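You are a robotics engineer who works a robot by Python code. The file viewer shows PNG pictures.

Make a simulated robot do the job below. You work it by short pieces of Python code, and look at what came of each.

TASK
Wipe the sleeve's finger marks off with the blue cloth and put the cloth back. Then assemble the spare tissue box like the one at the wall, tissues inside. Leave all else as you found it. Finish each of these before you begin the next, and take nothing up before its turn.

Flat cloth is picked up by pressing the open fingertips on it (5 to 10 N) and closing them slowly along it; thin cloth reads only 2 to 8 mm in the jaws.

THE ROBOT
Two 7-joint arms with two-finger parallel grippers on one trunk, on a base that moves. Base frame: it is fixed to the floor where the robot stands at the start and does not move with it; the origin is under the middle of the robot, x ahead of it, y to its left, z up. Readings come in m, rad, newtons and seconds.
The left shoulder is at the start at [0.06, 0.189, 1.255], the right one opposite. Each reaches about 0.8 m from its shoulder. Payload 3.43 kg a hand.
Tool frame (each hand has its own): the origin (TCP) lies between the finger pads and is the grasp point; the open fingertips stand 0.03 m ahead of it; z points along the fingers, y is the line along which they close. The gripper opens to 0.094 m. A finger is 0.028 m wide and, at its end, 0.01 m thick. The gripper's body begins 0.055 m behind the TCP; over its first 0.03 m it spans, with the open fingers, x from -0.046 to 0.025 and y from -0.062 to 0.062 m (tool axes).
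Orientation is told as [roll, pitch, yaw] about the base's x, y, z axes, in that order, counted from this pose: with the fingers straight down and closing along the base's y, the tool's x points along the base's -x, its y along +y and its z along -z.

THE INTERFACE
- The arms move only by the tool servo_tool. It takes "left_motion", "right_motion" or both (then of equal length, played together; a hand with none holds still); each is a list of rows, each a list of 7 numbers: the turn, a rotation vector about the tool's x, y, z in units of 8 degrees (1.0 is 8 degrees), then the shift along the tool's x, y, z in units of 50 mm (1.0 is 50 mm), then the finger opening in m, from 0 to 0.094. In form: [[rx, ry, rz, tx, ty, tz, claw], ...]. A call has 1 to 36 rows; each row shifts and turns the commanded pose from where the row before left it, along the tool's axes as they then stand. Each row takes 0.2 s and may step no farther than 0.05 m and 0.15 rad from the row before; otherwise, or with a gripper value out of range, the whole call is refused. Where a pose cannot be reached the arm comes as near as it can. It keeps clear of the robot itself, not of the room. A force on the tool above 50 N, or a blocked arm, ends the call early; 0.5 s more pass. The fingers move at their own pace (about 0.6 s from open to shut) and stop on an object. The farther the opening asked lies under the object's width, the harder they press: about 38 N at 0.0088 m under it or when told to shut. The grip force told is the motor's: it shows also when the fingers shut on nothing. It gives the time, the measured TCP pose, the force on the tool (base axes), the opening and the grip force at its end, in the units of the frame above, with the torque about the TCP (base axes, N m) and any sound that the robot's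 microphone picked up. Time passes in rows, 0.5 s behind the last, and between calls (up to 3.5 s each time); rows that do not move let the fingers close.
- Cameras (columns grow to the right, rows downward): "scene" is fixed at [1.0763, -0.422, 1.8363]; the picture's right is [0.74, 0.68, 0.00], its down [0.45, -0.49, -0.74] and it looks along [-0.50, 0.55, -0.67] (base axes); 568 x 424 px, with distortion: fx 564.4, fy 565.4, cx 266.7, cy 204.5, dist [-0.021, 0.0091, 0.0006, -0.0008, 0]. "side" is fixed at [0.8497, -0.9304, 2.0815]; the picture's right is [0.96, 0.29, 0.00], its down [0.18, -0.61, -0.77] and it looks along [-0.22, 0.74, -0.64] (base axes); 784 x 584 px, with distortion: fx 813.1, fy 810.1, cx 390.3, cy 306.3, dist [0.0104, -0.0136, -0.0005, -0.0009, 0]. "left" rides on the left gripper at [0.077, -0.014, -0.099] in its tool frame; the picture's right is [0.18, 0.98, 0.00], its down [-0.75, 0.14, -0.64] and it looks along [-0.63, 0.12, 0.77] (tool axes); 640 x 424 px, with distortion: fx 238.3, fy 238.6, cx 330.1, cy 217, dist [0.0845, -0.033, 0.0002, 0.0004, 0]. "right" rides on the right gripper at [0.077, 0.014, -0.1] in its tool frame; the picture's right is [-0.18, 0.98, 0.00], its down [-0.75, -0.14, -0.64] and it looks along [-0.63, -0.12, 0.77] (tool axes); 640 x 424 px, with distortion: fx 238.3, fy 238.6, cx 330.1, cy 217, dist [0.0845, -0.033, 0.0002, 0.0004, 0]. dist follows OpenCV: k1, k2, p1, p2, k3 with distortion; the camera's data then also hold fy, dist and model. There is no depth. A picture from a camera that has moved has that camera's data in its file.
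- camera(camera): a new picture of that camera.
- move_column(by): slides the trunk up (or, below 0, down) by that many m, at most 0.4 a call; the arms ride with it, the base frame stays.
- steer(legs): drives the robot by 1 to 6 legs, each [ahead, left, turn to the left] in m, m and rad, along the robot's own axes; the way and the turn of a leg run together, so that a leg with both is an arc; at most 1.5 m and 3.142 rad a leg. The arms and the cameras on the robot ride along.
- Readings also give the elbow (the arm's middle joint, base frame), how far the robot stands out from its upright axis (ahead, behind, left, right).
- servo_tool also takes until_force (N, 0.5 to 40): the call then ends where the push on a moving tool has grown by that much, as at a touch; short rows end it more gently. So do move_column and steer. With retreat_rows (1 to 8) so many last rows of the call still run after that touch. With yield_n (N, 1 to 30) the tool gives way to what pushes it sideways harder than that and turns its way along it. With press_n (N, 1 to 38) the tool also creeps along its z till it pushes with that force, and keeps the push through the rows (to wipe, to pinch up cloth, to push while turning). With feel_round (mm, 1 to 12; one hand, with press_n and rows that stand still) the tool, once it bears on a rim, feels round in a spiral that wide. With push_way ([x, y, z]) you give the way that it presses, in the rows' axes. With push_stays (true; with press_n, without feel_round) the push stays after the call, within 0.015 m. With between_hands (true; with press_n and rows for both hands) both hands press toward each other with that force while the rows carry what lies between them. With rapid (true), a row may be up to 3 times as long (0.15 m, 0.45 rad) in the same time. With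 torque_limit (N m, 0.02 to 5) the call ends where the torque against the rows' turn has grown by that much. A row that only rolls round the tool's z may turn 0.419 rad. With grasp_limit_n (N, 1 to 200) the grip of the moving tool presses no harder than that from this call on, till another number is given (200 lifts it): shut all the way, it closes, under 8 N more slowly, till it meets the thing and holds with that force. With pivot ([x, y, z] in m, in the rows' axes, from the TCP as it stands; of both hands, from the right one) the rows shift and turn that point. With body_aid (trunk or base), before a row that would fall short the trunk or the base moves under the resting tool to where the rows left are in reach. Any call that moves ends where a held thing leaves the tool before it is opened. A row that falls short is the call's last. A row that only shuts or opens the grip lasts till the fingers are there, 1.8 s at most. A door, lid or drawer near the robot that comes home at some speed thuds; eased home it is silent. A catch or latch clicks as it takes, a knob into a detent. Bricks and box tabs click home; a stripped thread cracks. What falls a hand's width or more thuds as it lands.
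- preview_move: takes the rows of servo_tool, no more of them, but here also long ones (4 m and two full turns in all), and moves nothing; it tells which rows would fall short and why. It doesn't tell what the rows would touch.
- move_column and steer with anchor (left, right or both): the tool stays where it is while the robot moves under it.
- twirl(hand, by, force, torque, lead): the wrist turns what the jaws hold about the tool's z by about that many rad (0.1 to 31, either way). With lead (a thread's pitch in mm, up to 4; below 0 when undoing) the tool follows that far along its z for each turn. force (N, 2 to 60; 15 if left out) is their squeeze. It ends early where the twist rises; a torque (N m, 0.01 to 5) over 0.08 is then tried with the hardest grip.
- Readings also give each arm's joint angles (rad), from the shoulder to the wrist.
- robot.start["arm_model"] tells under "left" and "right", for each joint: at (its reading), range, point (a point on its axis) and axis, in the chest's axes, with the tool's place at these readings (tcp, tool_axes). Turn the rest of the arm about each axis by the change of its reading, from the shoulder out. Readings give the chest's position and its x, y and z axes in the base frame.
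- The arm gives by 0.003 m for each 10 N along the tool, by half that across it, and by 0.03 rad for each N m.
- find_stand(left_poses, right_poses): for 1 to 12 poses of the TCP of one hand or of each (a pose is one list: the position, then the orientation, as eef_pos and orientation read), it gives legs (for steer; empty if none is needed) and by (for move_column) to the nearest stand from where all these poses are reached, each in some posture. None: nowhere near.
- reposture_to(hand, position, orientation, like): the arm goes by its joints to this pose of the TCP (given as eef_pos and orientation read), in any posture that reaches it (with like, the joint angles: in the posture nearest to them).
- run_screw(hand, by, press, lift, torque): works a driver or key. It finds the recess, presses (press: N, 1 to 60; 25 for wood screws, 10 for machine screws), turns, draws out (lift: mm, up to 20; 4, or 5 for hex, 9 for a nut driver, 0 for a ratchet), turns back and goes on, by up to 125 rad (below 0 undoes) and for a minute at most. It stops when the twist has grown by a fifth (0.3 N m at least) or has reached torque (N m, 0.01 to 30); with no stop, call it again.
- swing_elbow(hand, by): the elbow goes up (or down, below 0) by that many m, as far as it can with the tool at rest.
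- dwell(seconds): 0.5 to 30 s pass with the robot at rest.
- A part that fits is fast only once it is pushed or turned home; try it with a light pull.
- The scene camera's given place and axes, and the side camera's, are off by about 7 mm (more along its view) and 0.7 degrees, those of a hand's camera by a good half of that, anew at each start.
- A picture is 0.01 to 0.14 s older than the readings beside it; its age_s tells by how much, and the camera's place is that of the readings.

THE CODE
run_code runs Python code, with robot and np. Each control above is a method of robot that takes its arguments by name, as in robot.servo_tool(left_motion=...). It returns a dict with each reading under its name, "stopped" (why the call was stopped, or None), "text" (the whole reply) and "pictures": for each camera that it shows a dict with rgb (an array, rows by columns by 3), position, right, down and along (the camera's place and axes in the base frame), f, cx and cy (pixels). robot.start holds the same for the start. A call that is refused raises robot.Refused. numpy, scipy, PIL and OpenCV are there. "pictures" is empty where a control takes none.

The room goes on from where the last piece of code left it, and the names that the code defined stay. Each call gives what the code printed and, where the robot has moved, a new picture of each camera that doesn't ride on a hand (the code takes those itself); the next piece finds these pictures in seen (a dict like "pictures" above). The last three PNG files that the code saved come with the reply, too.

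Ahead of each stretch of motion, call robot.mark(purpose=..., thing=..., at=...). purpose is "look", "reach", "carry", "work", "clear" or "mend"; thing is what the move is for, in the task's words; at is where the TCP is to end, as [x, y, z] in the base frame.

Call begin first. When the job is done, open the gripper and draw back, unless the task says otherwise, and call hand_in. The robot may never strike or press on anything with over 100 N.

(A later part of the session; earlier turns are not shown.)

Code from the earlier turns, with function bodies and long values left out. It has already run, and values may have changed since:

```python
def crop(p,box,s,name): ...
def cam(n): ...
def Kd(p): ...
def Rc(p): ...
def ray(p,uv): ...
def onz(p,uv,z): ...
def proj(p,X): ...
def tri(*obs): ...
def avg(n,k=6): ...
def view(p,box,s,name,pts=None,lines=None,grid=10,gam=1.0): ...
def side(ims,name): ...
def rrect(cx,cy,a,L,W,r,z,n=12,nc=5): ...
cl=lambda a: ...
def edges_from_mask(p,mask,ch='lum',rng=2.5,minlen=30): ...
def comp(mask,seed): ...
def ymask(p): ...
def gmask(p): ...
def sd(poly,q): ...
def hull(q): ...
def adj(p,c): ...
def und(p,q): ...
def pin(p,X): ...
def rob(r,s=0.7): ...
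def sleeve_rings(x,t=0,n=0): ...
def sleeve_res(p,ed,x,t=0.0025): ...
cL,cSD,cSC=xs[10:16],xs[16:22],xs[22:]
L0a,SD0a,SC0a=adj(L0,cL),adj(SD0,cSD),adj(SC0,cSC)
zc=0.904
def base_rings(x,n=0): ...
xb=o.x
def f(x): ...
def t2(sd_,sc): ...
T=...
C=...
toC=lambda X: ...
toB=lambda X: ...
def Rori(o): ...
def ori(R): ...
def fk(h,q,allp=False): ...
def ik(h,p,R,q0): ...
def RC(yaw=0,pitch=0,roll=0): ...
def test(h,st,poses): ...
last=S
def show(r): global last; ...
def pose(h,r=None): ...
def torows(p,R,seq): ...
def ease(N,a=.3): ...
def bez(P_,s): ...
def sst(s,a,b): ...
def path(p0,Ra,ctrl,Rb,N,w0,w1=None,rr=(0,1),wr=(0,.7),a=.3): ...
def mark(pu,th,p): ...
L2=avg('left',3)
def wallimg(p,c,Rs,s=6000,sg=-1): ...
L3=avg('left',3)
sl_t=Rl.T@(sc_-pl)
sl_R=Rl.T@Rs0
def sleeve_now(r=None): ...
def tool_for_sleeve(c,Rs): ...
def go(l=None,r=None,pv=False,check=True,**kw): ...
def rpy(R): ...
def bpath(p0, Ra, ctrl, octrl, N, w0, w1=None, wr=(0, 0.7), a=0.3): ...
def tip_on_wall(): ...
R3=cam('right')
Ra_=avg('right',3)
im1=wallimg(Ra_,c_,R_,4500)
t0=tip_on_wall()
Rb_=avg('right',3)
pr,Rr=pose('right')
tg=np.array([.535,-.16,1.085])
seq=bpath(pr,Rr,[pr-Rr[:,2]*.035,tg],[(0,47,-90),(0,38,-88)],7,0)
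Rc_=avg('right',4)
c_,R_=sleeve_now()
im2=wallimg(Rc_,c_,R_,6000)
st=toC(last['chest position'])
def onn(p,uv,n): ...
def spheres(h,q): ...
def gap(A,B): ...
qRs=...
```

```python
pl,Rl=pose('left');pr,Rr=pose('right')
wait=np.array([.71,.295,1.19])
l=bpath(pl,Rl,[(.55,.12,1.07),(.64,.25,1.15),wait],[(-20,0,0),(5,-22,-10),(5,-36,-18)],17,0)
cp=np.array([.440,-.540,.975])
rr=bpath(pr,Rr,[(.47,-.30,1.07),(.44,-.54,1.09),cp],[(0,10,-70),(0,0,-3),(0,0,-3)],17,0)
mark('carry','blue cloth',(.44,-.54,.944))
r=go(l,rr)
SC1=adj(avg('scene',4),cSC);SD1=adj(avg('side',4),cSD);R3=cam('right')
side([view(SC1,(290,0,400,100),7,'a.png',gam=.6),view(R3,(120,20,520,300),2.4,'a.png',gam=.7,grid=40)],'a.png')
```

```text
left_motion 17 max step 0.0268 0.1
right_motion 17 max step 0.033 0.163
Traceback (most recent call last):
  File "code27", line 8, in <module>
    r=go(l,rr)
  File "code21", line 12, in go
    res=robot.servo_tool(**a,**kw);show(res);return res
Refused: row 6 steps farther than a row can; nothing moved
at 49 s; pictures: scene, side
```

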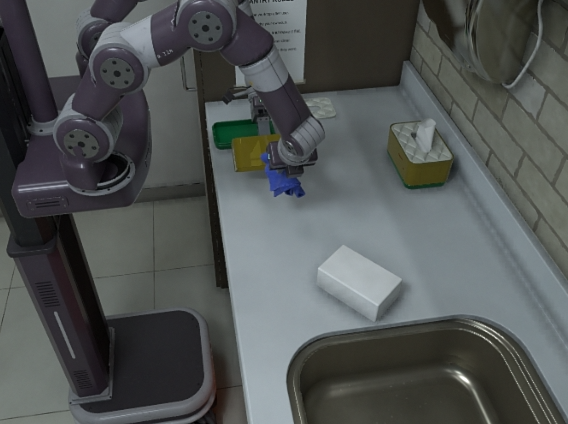

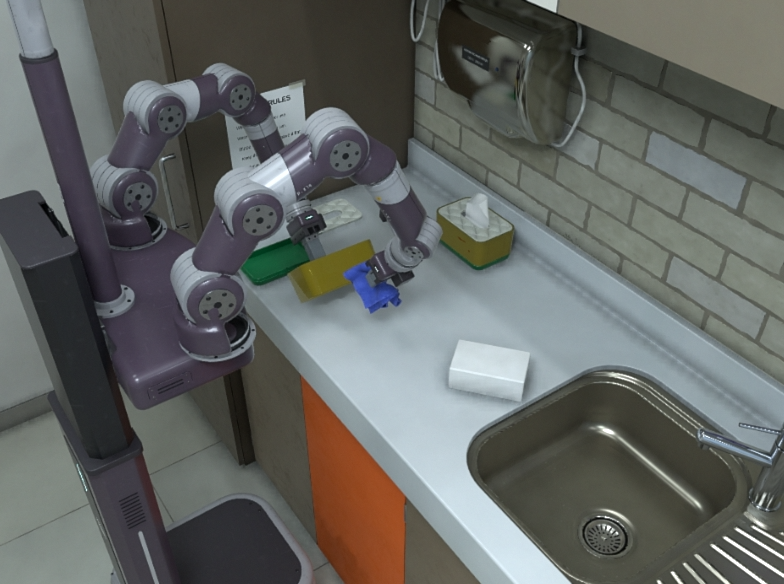

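```python
l=bpath(pl,Rl,[(.55,.12,1.07),(.64,.25,1.15),wait],[(-20,0,0),(5,-22,-10),(5,-36,-18)],20,0)
rr=bpath(pr,Rr,[(.47,-.30,1.07),(.44,-.54,1.09),cp],[(0,10,-70),(0,0,-3),(0,0,-3)],20,0)
print('wrist u max',max((p-R[:,2]*.205)[1] for p,R,w in l))
r=go(l,rr)
SC1=adj(avg('scene',4),cSC);SD1=adj(avg('side',4),cSD);R3=cam('right')
side([view(SC1,(290,0,400,100),7,'a.png',gam=.6),view(R3,(120,20,520,300),2.4,'a.png',gam=.7,grid=40)],'a.png')
```

```text
wrist u max 0.3151011553848727
left_motion 20 max step 0.0228 0.085
right_motion 20 max step 0.028 0.138
t 54.1 stopped: None
left C [0.7103 0.2953 1.1914] rpy [  5.16 -35.98 -18.19] F [ 0.5 -0.4 -1. ] M [ 0.08 -0.01  0.03] w 0.0023 38.3
right C [ 0.4395 -0.5401  0.9748] rpy [ 0.11  0.   -3.  ] F [-0.3  0.7 -0.9] M [ 0.    0.   -0.23] w 0.0128 27.6
["left joints allow a turn about the tool's z of: [1.92, -4.189]", "right joints allow a turn about the tool's z of: [3.665, -2.094]"]
at 54 s; pictures: scene, side, a.png
```

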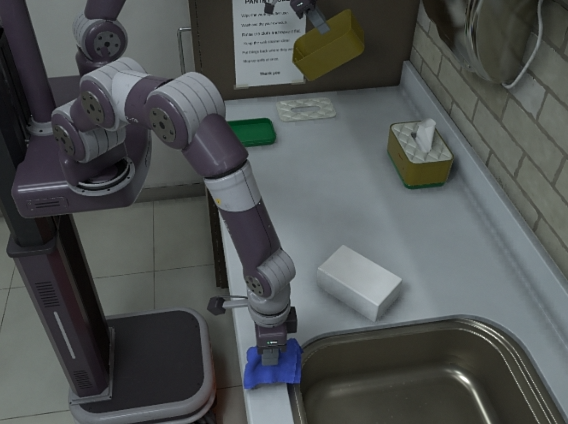

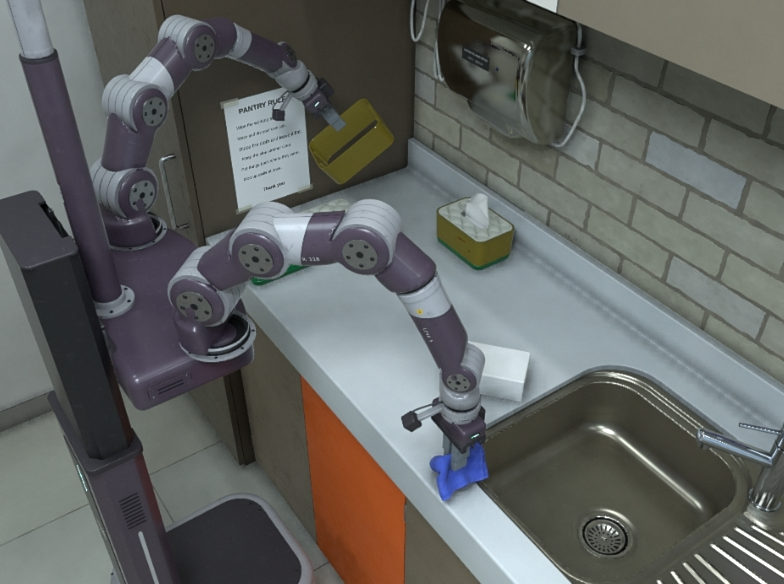

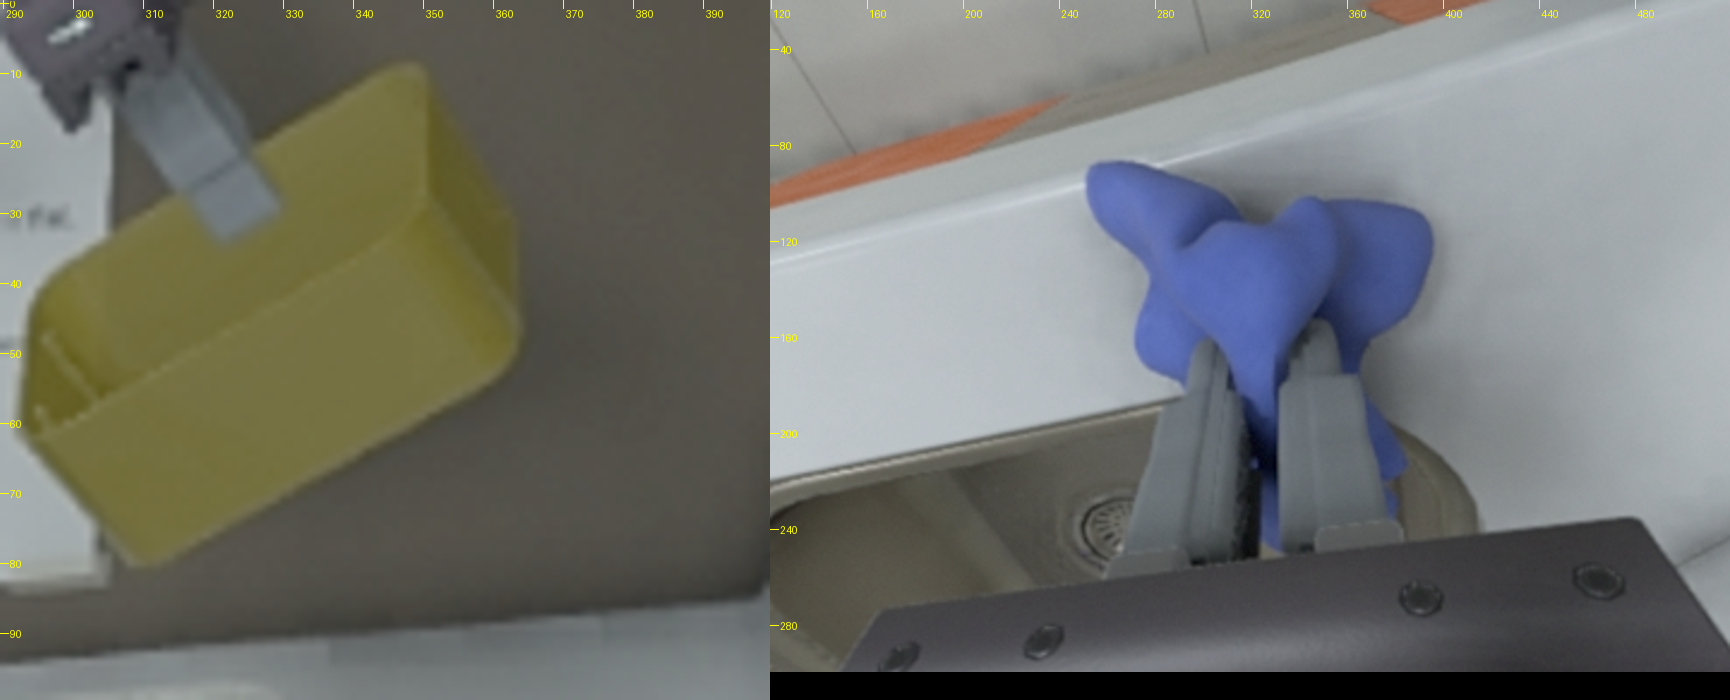

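```python
pr,Rr=pose('right')
zs=list(np.linspace(pr[2],.955,5)[1:])+list(np.arange(.953,.938,-.002))
r=go(r=[(np.array([.440,-.540,z]),RC(-3),0) for z in zs],until_force=5)
mark('clear','blue cloth',pose('right')[0])
r=robot.servo_tool(right_motion=[[0]*6+[float(w)] for w in np.linspace(.018,.074,9)],press_n=3);show(r)
R3=cam('right');view(R3,(120,0,520,300),3,'a.png',gam=.7,grid=40)
```

```text
right_motion 12 max step 0.005 0.002
t 56.4 stopped: stopped in row 9 (right hand): the force on the tool changed by as much as was asked; the commanded pose now lies on the row's line, as far along as the tool got
left C [0.7106 0.2961 1.1912] rpy [  5.16 -35.98 -18.19] F [-0.9 -0.2 -1.4] M [0.05 0.02 0.  ] w 0.0023 37.9
right C [ 0.4389 -0.539   0.9505] rpy [-0.11 -0.34 -2.6 ] F [-0.1 -0.3  3.9] M [ 0.04 -0.05 -0.19] w 0.0127 27.2
["right joints allow a turn about the tool's z of: [3.665, -2.094]", "stopped in row 9 (right hand): the force on the tool changed by as much as was asked; the commanded pose now lies on the row's line, as far along as the tool got"]
t 63.9 stopped: None
left C [0.7105 0.2959 1.1914] rpy [  5.27 -35.98 -18.19] F [-0.4  0.  -0.7] M [ 0.06  0.   -0.02] w 0.0023 38.1
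right C [ 0.4397 -0.5393  0.9468] rpy [-0.34 -0.17 -2.66] F [-0.1 -0.8  1.6] M [ 0.04 -0.02 -0.03] w 0.0743 0.0
["right joints allow a turn about the tool's z of: [3.665, -2.094]"]
at 65 s; pictures: scene, side, a.png
```

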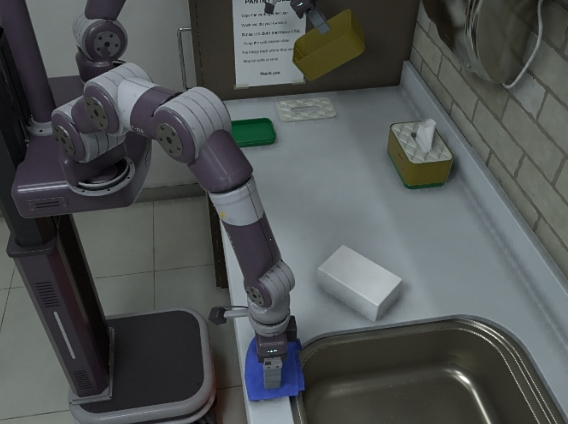

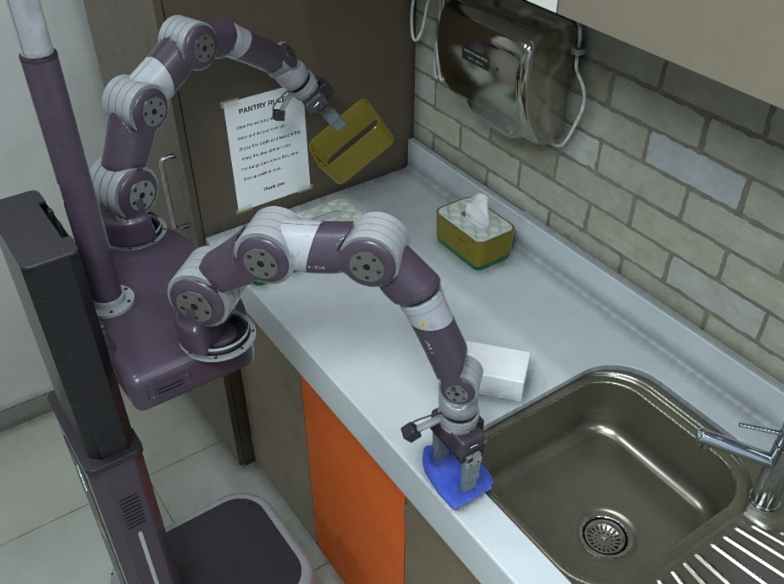

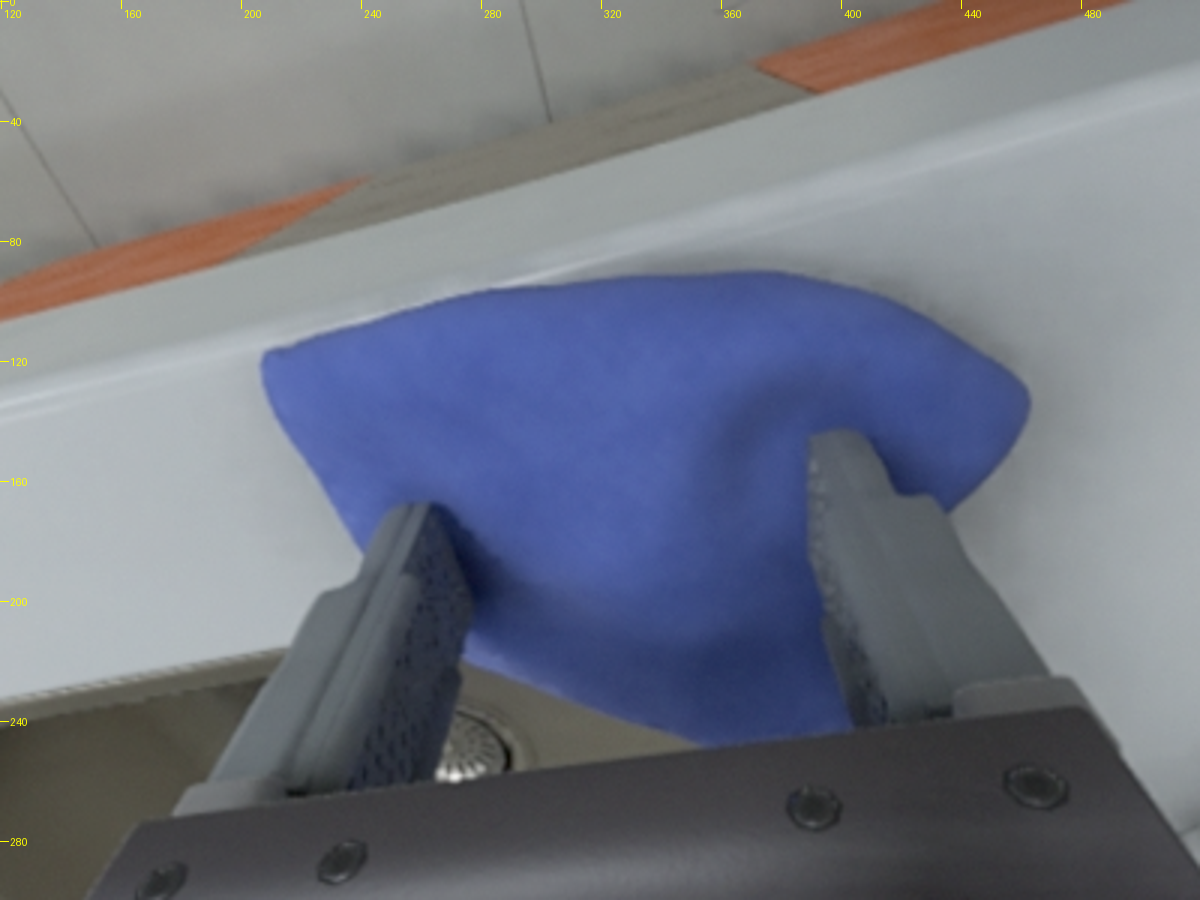

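```python
pr,Rr=pose('right')
tp=np.array([.6537,-.378,1.025])
rr=path(pr,Rr,[pr+[0,0,.10],(.52,-.48,1.07),tp+[0,0,.03],tp],RC(-50.1),14,.074,.094,rr=(.15,1),wr=(.15,.7))
mark('reach','tissues',tp)
r=go(r=rr)
R4=avg('right',4);rR4=last;SC2=adj(avg('scene',3),cSC);SD2=adj(avg('side',3),cSD)
view(R4,(0,0,640,424),2,'a.png',gam=1,grid=20,lines=[cl(np.array([t[0] for t in T]))])
ln=[cl(np.array([c[0] for c in C])[[0,1,2,3]])]
side([view(SD2,(395,410,530,535),5,'c.png',lines=ln),view(SC2,(220,310,330,424),6,'c.png',gam=0.8,lines=ln)],'c.png')
```

```text
right_motion 14 max step 0.0302 0.11
t 68.7 stopped: None
left C [0.7104 0.2963 1.1914] rpy [  5.16 -35.98 -18.19] F [-0.3 -0.4 -1.8] M [0.06 0.   0.  ] w 0.0023 37.4
right C [ 0.6554 -0.3803  1.0261] rpy [  0.4    0.34 -50.21] F [-1.2  0.4  0.1] M [0. 0. 0.] w 0.0939 0.0
["right joints allow a turn about the tool's z of: [2.443, -3.491]"]
at 69 s; pictures: scene, side, a.png, c.png
```

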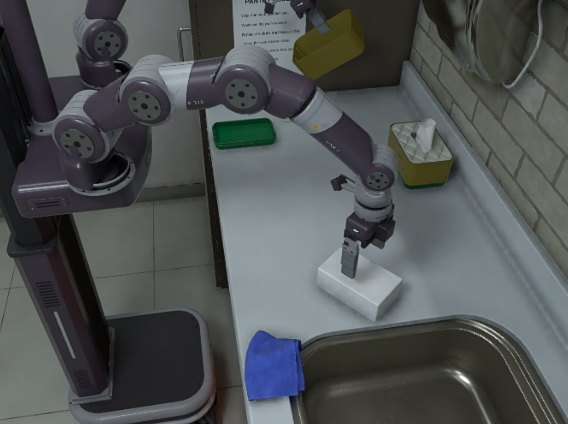

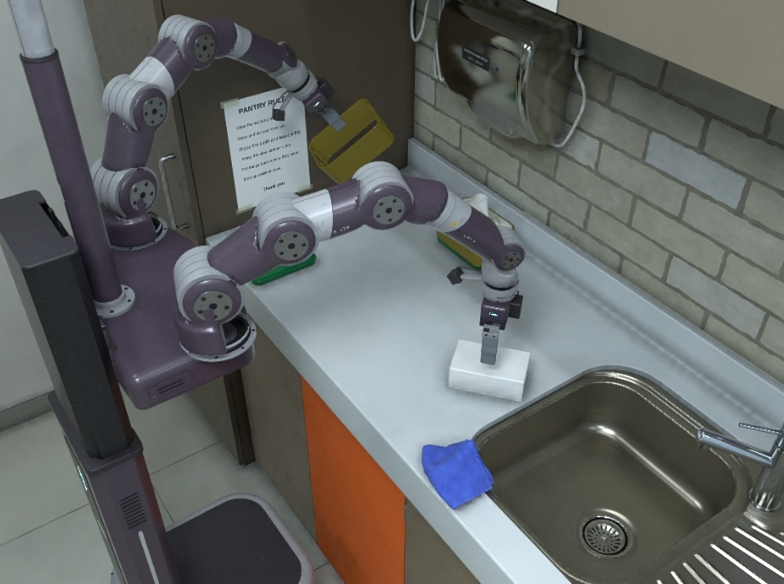

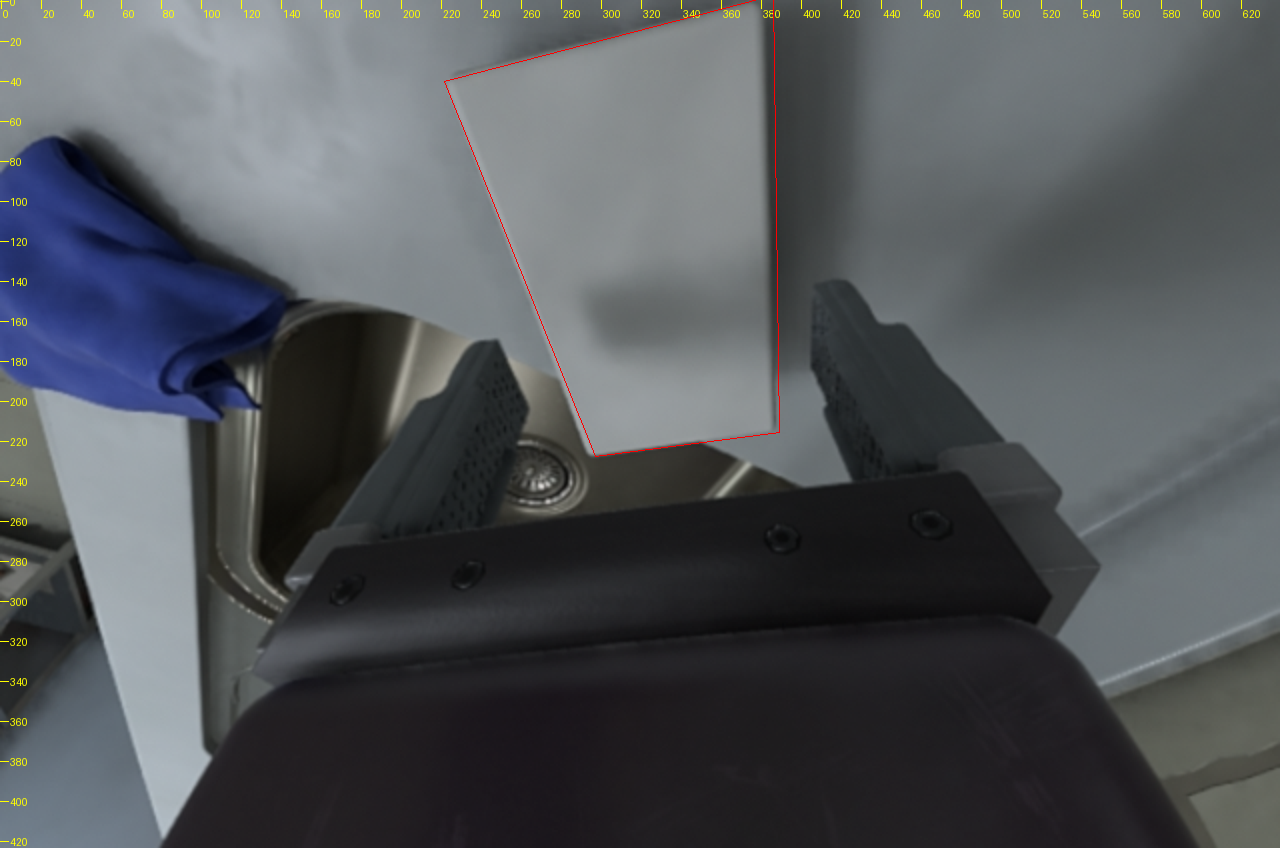

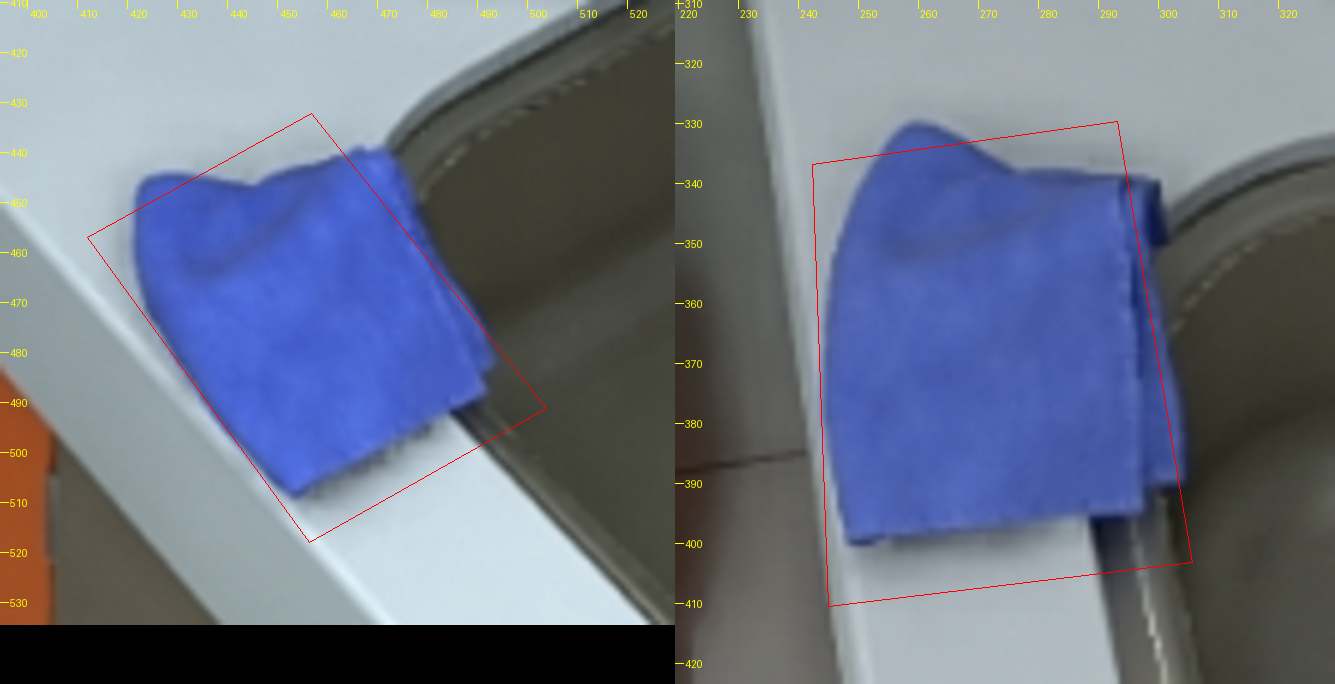

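```python
pr,Rr=pose('right')
fl=[toB(np.array([[.014,s*.047,.0],[.014,s*.047,.03],[-.014,s*.047,.03],[-.014,s*.047,0]])@Rr.T+pr) for s in(1,-1)]
e=R4['rgb'].astype(float);q=dict(R4);q['rgb']=np.clip((e-20)*1.7,0,255).astype(np.uint8)
view(q,(200,0,450,240),4.5,'a.png',lines=fl,grid=20)
g=e.mean(2)
for v in(50,100,150,200):
    a=int(np.interp(v,[40,227],[222,297]));print(v,a-6,g[v,a-6:a+7].round(),378,g[v,378:392].round())
```

```text
50 220 [140. 140. 139. 139. 139. 143. 152. 159. 159. 155. 150. 147. 146.] 378 [139. 132. 123. 110.  90.  69.  57.  54.  56.  56.  56.  56.  56.  57.]
100 240 [130. 130. 130. 128. 130. 145. 158. 161. 156. 151. 149. 147. 149.] 378 [137. 136. 132. 122. 109.  92.  72.  53.  51.  52.  52.  53.  52.  53.]
150 260 [127. 126. 126. 124. 131. 143. 150. 147. 144. 142. 142. 142. 143.] 378 [108. 109. 109. 108. 103.  94.  82.  67.  55.  53.  55.  56.  57.  56.]
200 280 [ 88.  83.  81. 104. 149. 163. 158. 152. 151. 151. 152. 151. 152.] 378 [147. 147. 147. 147. 147. 146. 139. 124. 101.  96. 117. 123. 122. 121.]
at 69 s; pictures: a.png
```

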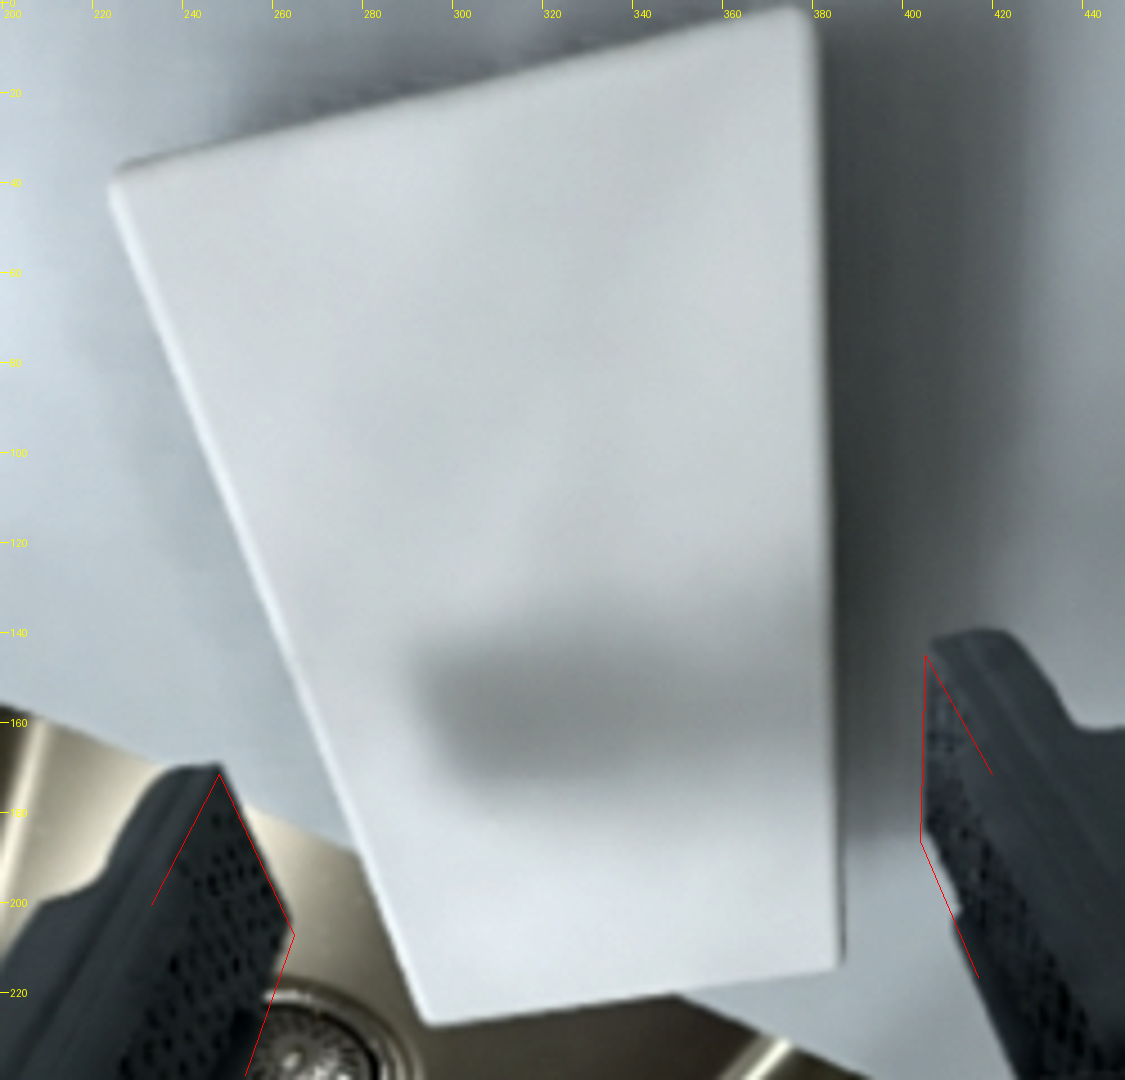

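```python
for z in(.953,.956):
    Le=np.array([toC(onz(R4,q,z)) for q in[(225.3,50),(244.9,100),(264.6,150),(283.3,200)]]);Re=np.array([toC(onz(R4,q,z)) for q in[(382.8,50),(383.9,100),(384.9,150),(386,200)]])
    ends=np.array([toC(onz(R4,q,z)) for q in[(300,17),(340,221)]])
    print(z,(Le-pr)@Rr,(Re-pr)@Rr,(ends-pr)@Rr,sep='\n')
    for e_ in(Le,Re):d=e_[-1]-e_[0];print(np.degrees(np.arctan2(d[1],d[0])))
```

```text
0.953
[[ 0.0704 -0.0483  0.0732]
 [ 0.0436 -0.0482  0.073 ]
 [ 0.0087 -0.048   0.0728]
 [-0.0386 -0.0484  0.0725]]
[[ 0.0541  0.0427  0.0737]
 [ 0.0271  0.0427  0.0736]
 [-0.008   0.0424  0.0734]
 [-0.0555  0.0418  0.0731]]
[[ 0.077  -0.0014  0.0736]
 [-0.0723 -0.0024  0.0727]]
-50.23878752986879
-50.681565678724624
0.956
[[ 0.0705 -0.0472  0.0702]
 [ 0.0442 -0.0471  0.07  ]
 [ 0.0098 -0.0469  0.0698]
 [-0.0366 -0.0473  0.0696]]
[[ 0.0545  0.0423  0.0707]
 [ 0.028   0.0422  0.0706]
 [-0.0066  0.0419  0.0704]
 [-0.0532  0.0414  0.0701]]
[[ 0.077  -0.0011  0.0706]
 [-0.0698 -0.002   0.0697]]
-50.23878752986876
-50.68156567872457
at 69 s; pictures: none, as the robot has not moved
```

```python
tc=pr+Rr@[.003,-.0026,.07];print(tc)
gT=np.array([tc[0],tc[1],.961]);RT=RC(-50.45)
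mark('reach','tissues',gT)
r=go(r=path(pr,Rr,[gT+[0,0,.045],gT+[0,0,.031]],RT,4,.094,a=.15))
pr,Rr=pose('right');print('off',(gT-pr)@Rr)
seq=[(np.array([gT[0],gT[1],z]),RT,.094) for z in np.linspace(pr[2]-.002,gT[2],8)]
r=go(r=seq,until_force=4)
pr,Rr=pose('right');print('off',(gT-pr)@Rr)
if not r['stopped']:
    r=robot.servo_tool(right_motion=[[0]*6+[.07]],grasp_limit_n=14);show(r)
R5=avg('right',2);view(R5,(100,0,540,300),2.6,'a.png',grid=20)
```

```text
[ 0.6516 -0.379   0.9561]
right_motion 4 max step 0.0087 0.003
t 70.0 stopped: None
left C [0.7107 0.2965 1.1912] rpy [  5.16 -35.98 -18.19] F [ 0.5  1.  -1.5] M [0.03 0.03 0.03] w 0.0023 37.9
right C [ 0.6512 -0.3785  0.9916] rpy [ -0.17   0.   -50.56] F [ 0.2  0.  -0.4] M [-0.01 -0.01  0.01] w 0.0939 0.1
["right joints allow a turn about the tool's z of: [2.443, -3.491]"]
off [-0.0006  0.0001  0.0306]
right_motion 8 max step 0.0041 0.004
t 72.4 stopped: stopped in row 8 (right hand): the force on the tool changed by as much as was asked; the commanded pose now lies on the row's line, as far along as the tool got
left C [0.7107 0.2965 1.1912] rpy [  5.16 -35.98 -18.19] F [ 0.1 -0.2 -1.7] M [ 0.04  0.   -0.03] w 0.0023 37.9
right C [ 0.6514 -0.3794  0.9623] rpy [ -0.17   0.   -50.56] F [-0.7  0.2 -0.2] M [ 0.    0.04 -0.01] w 0.0939 0.0
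["right joints allow a turn about the tool's z of: [2.443, -3.491]", "stopped in row 8 (right hand): the force on the tool changed by as much as was asked; the commanded pose now lies on the row's line, as far along as the tool got"]
off [0.0002 0.0005 0.0013]
at 72 s; pictures: scene, side, a.png
```

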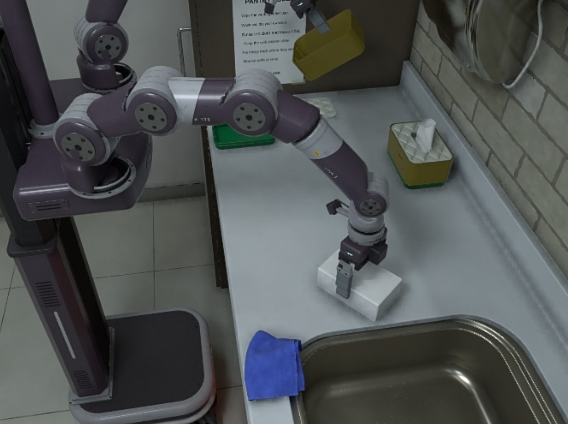

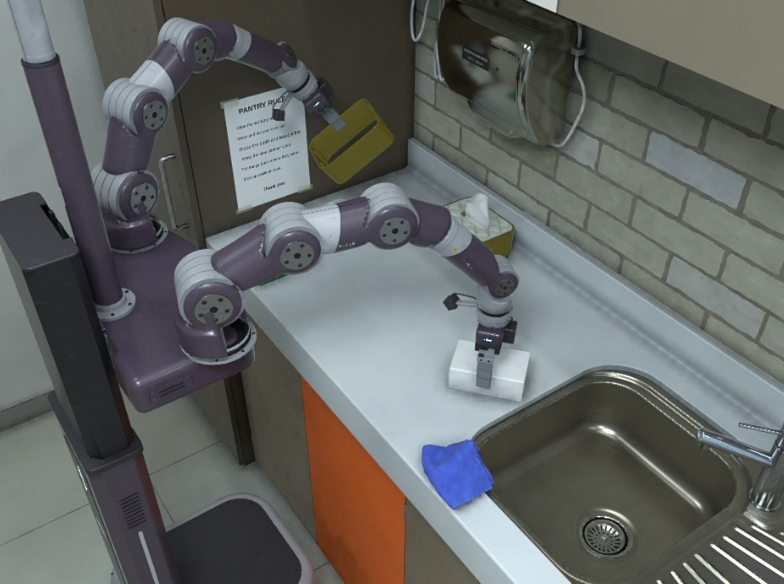

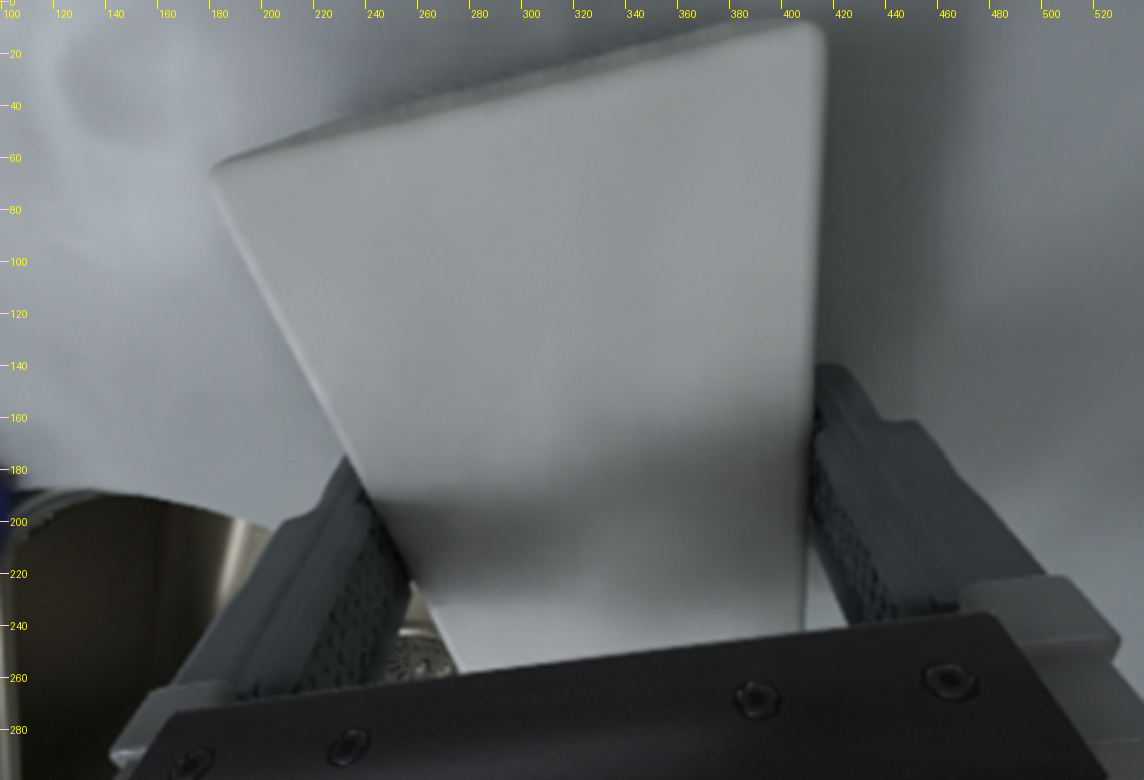

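```python
r=robot.servo_tool(right_motion=[[0]*6+[.07]],grasp_limit_n=14);show(r);tis_grip=pose('right')
ln=[cl(g) for g in base_rings(xb,8)]
view(Ra_,(235,0,400,75),7,'a.png',gam=.55,lines=None)
view(L3,(445,0,640,250),4.5,'b.png',gam=.55,lines=None)
view(L2,(410,0,640,205),4.5,'c.png',gam=.55,lines=ln)
```

```text
t 73.3 stopped: None
left C [0.7107 0.2965 1.1912] rpy [  5.16 -35.98 -18.19] F [ 0.3 -0.4 -0.4] M [ 0.1   0.   -0.03] w 0.0023 37.9
right C [ 0.6512 -0.3793  0.9626] rpy [ -0.17   0.   -50.61] F [-0.4 -0.3  0.7] M [-0.02 -0.04 -0.01] w 0.0919 11.2
["right joints allow a turn about the tool's z of: [2.443, -3.491]"]
at 73 s; pictures: scene, side, a.png, b.png, c.png
```

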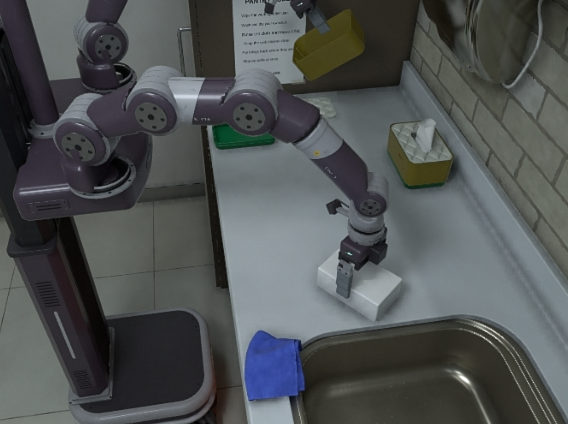

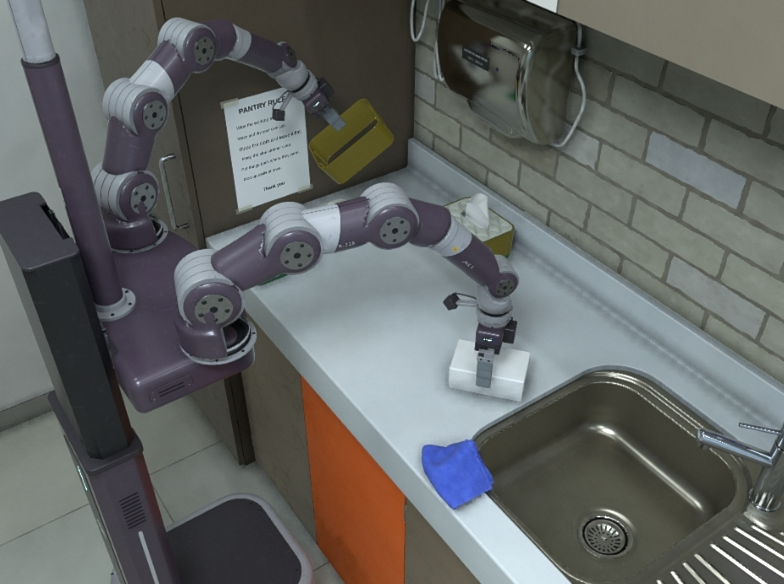

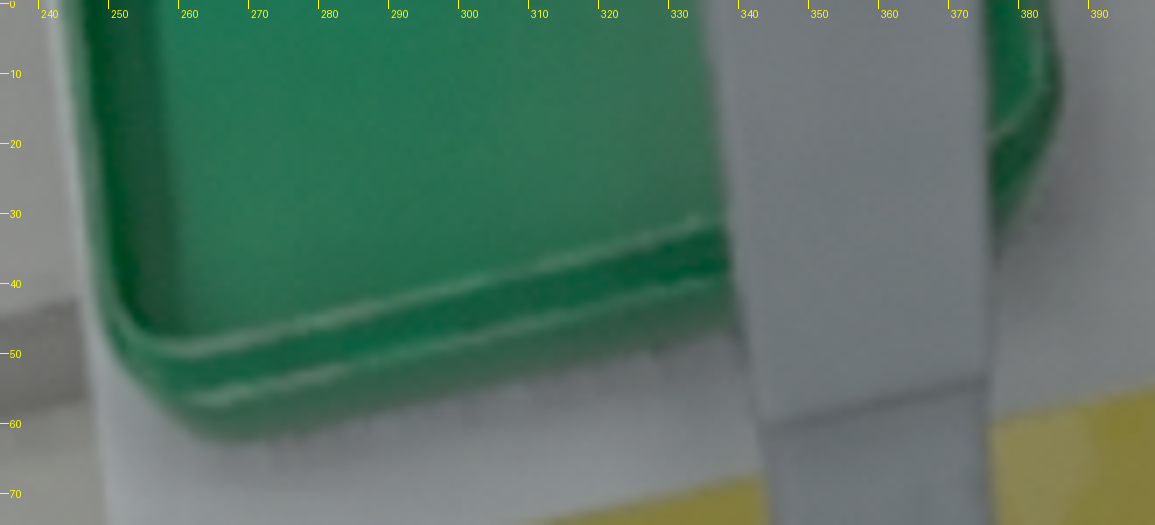

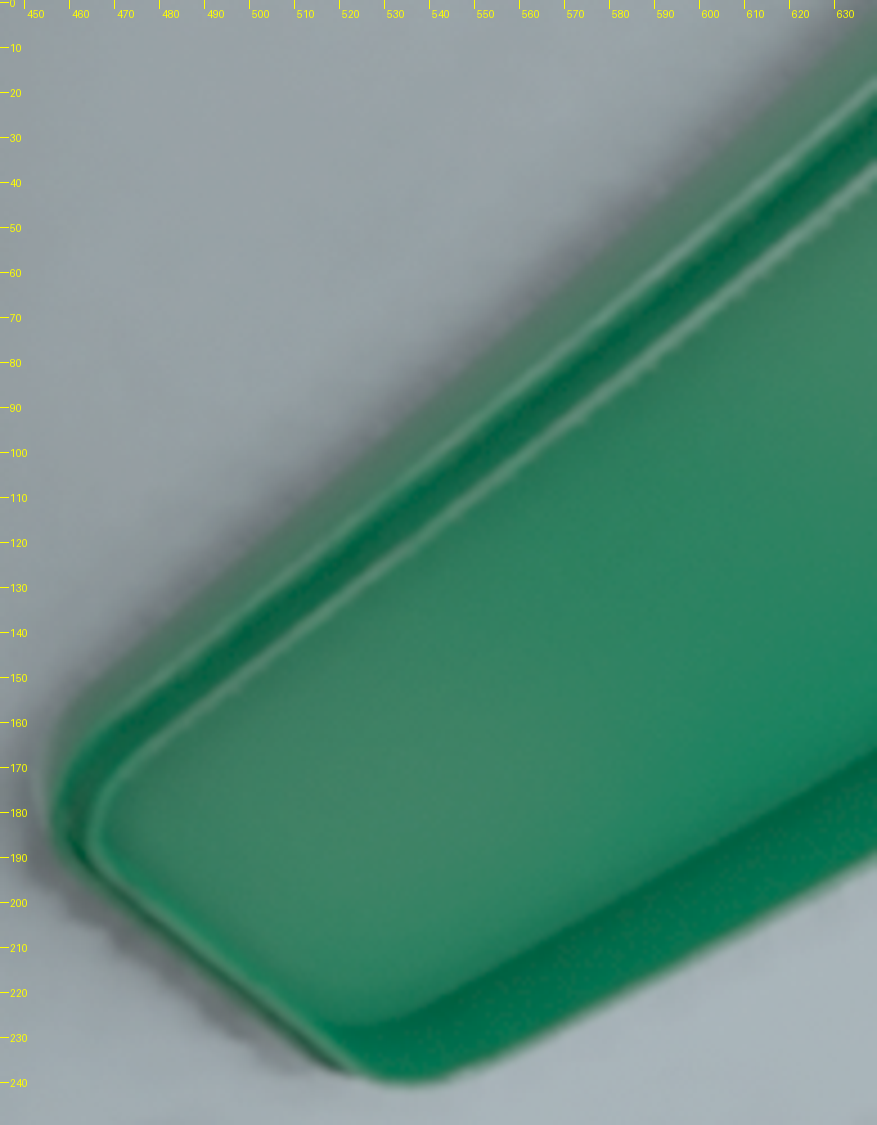

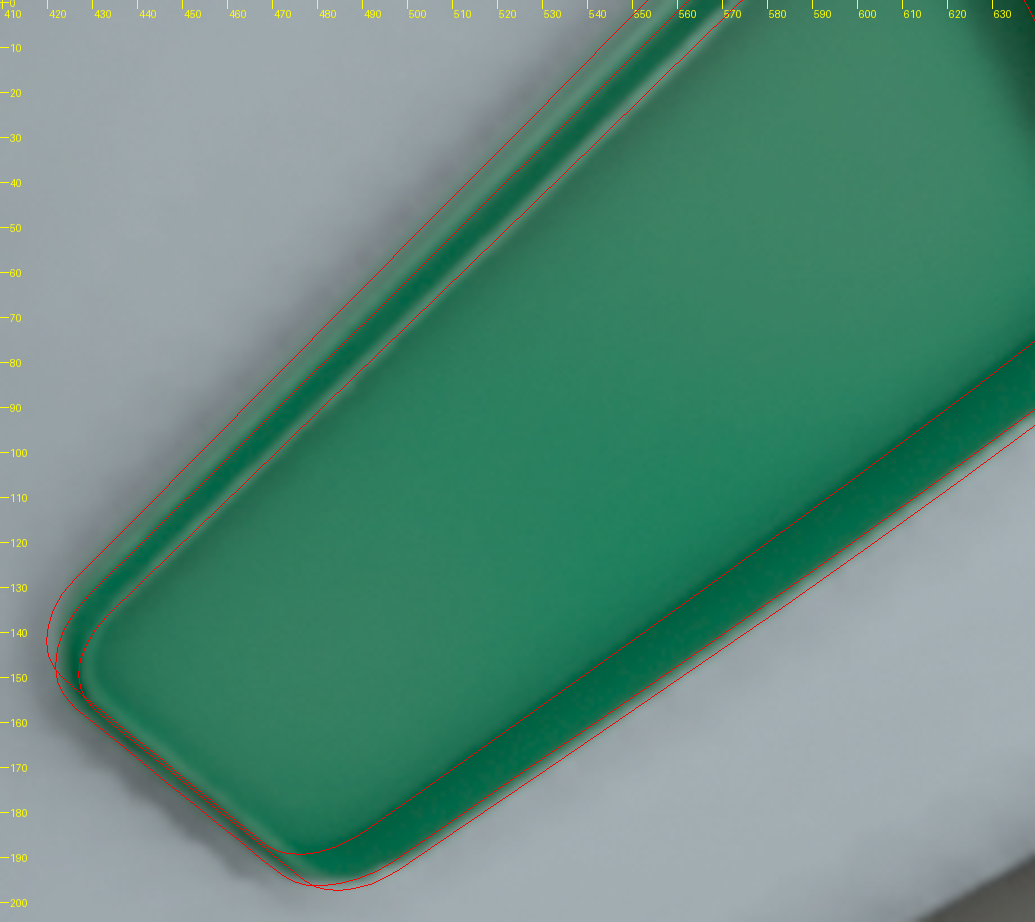

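```python
pr,Rr=pose('right')
hv=np.array([.485,.218,.997])
rr=path(pr,Rr,[pr+[0,0,.07],(.58,-.25,1.03),(.50,.10,1.02),hv+[0,-.01,.015],hv],RC(.2),22,.07,rr=(.04,.85))
mark('carry','tissues',(.485,.218,.966))
r=go(r=rr);print(r['right_joint angles'],r['chest position'])
R6=avg('right',3);rR6=last;SC3=adj(avg('scene',3),cSC);SD3=adj(avg('side',3),cSD);L6=cam('left')
view(R6,(0,0,640,424),2,'a.png',gam=.8,grid=40)
side([view(SD3,(220,190,340,300),6,'c.png',gam=.8),view(SC3,(195,70,295,160),7,'c.png',gam=0.7)],'c.png')
```

```text
right_motion 22 max step 0.0375 0.079
t 78.9 stopped: None
left C [0.71   0.2969 1.1905] rpy [  5.04 -35.92 -18.36] F [ 0.9 -0.2 -0.7] M [0.04 0.01 0.01] w 0.0023 37.7
right C [0.4822 0.218  0.9952] rpy [ 0.06 -0.29  0.55] F [-0.  -0.3 -1. ] M [0.02 0.   0.01] w 0.0918 11.4
["right joints allow a turn about the tool's z of: [2.094, -3.84]"]
[-0.925, 1.126, 0.138, 0.963, -0.003, 0.909, 0.93] [0.0854, 0.0579, 1.2553]
at 79 s; pictures: scene, side, a.png, c.png
```

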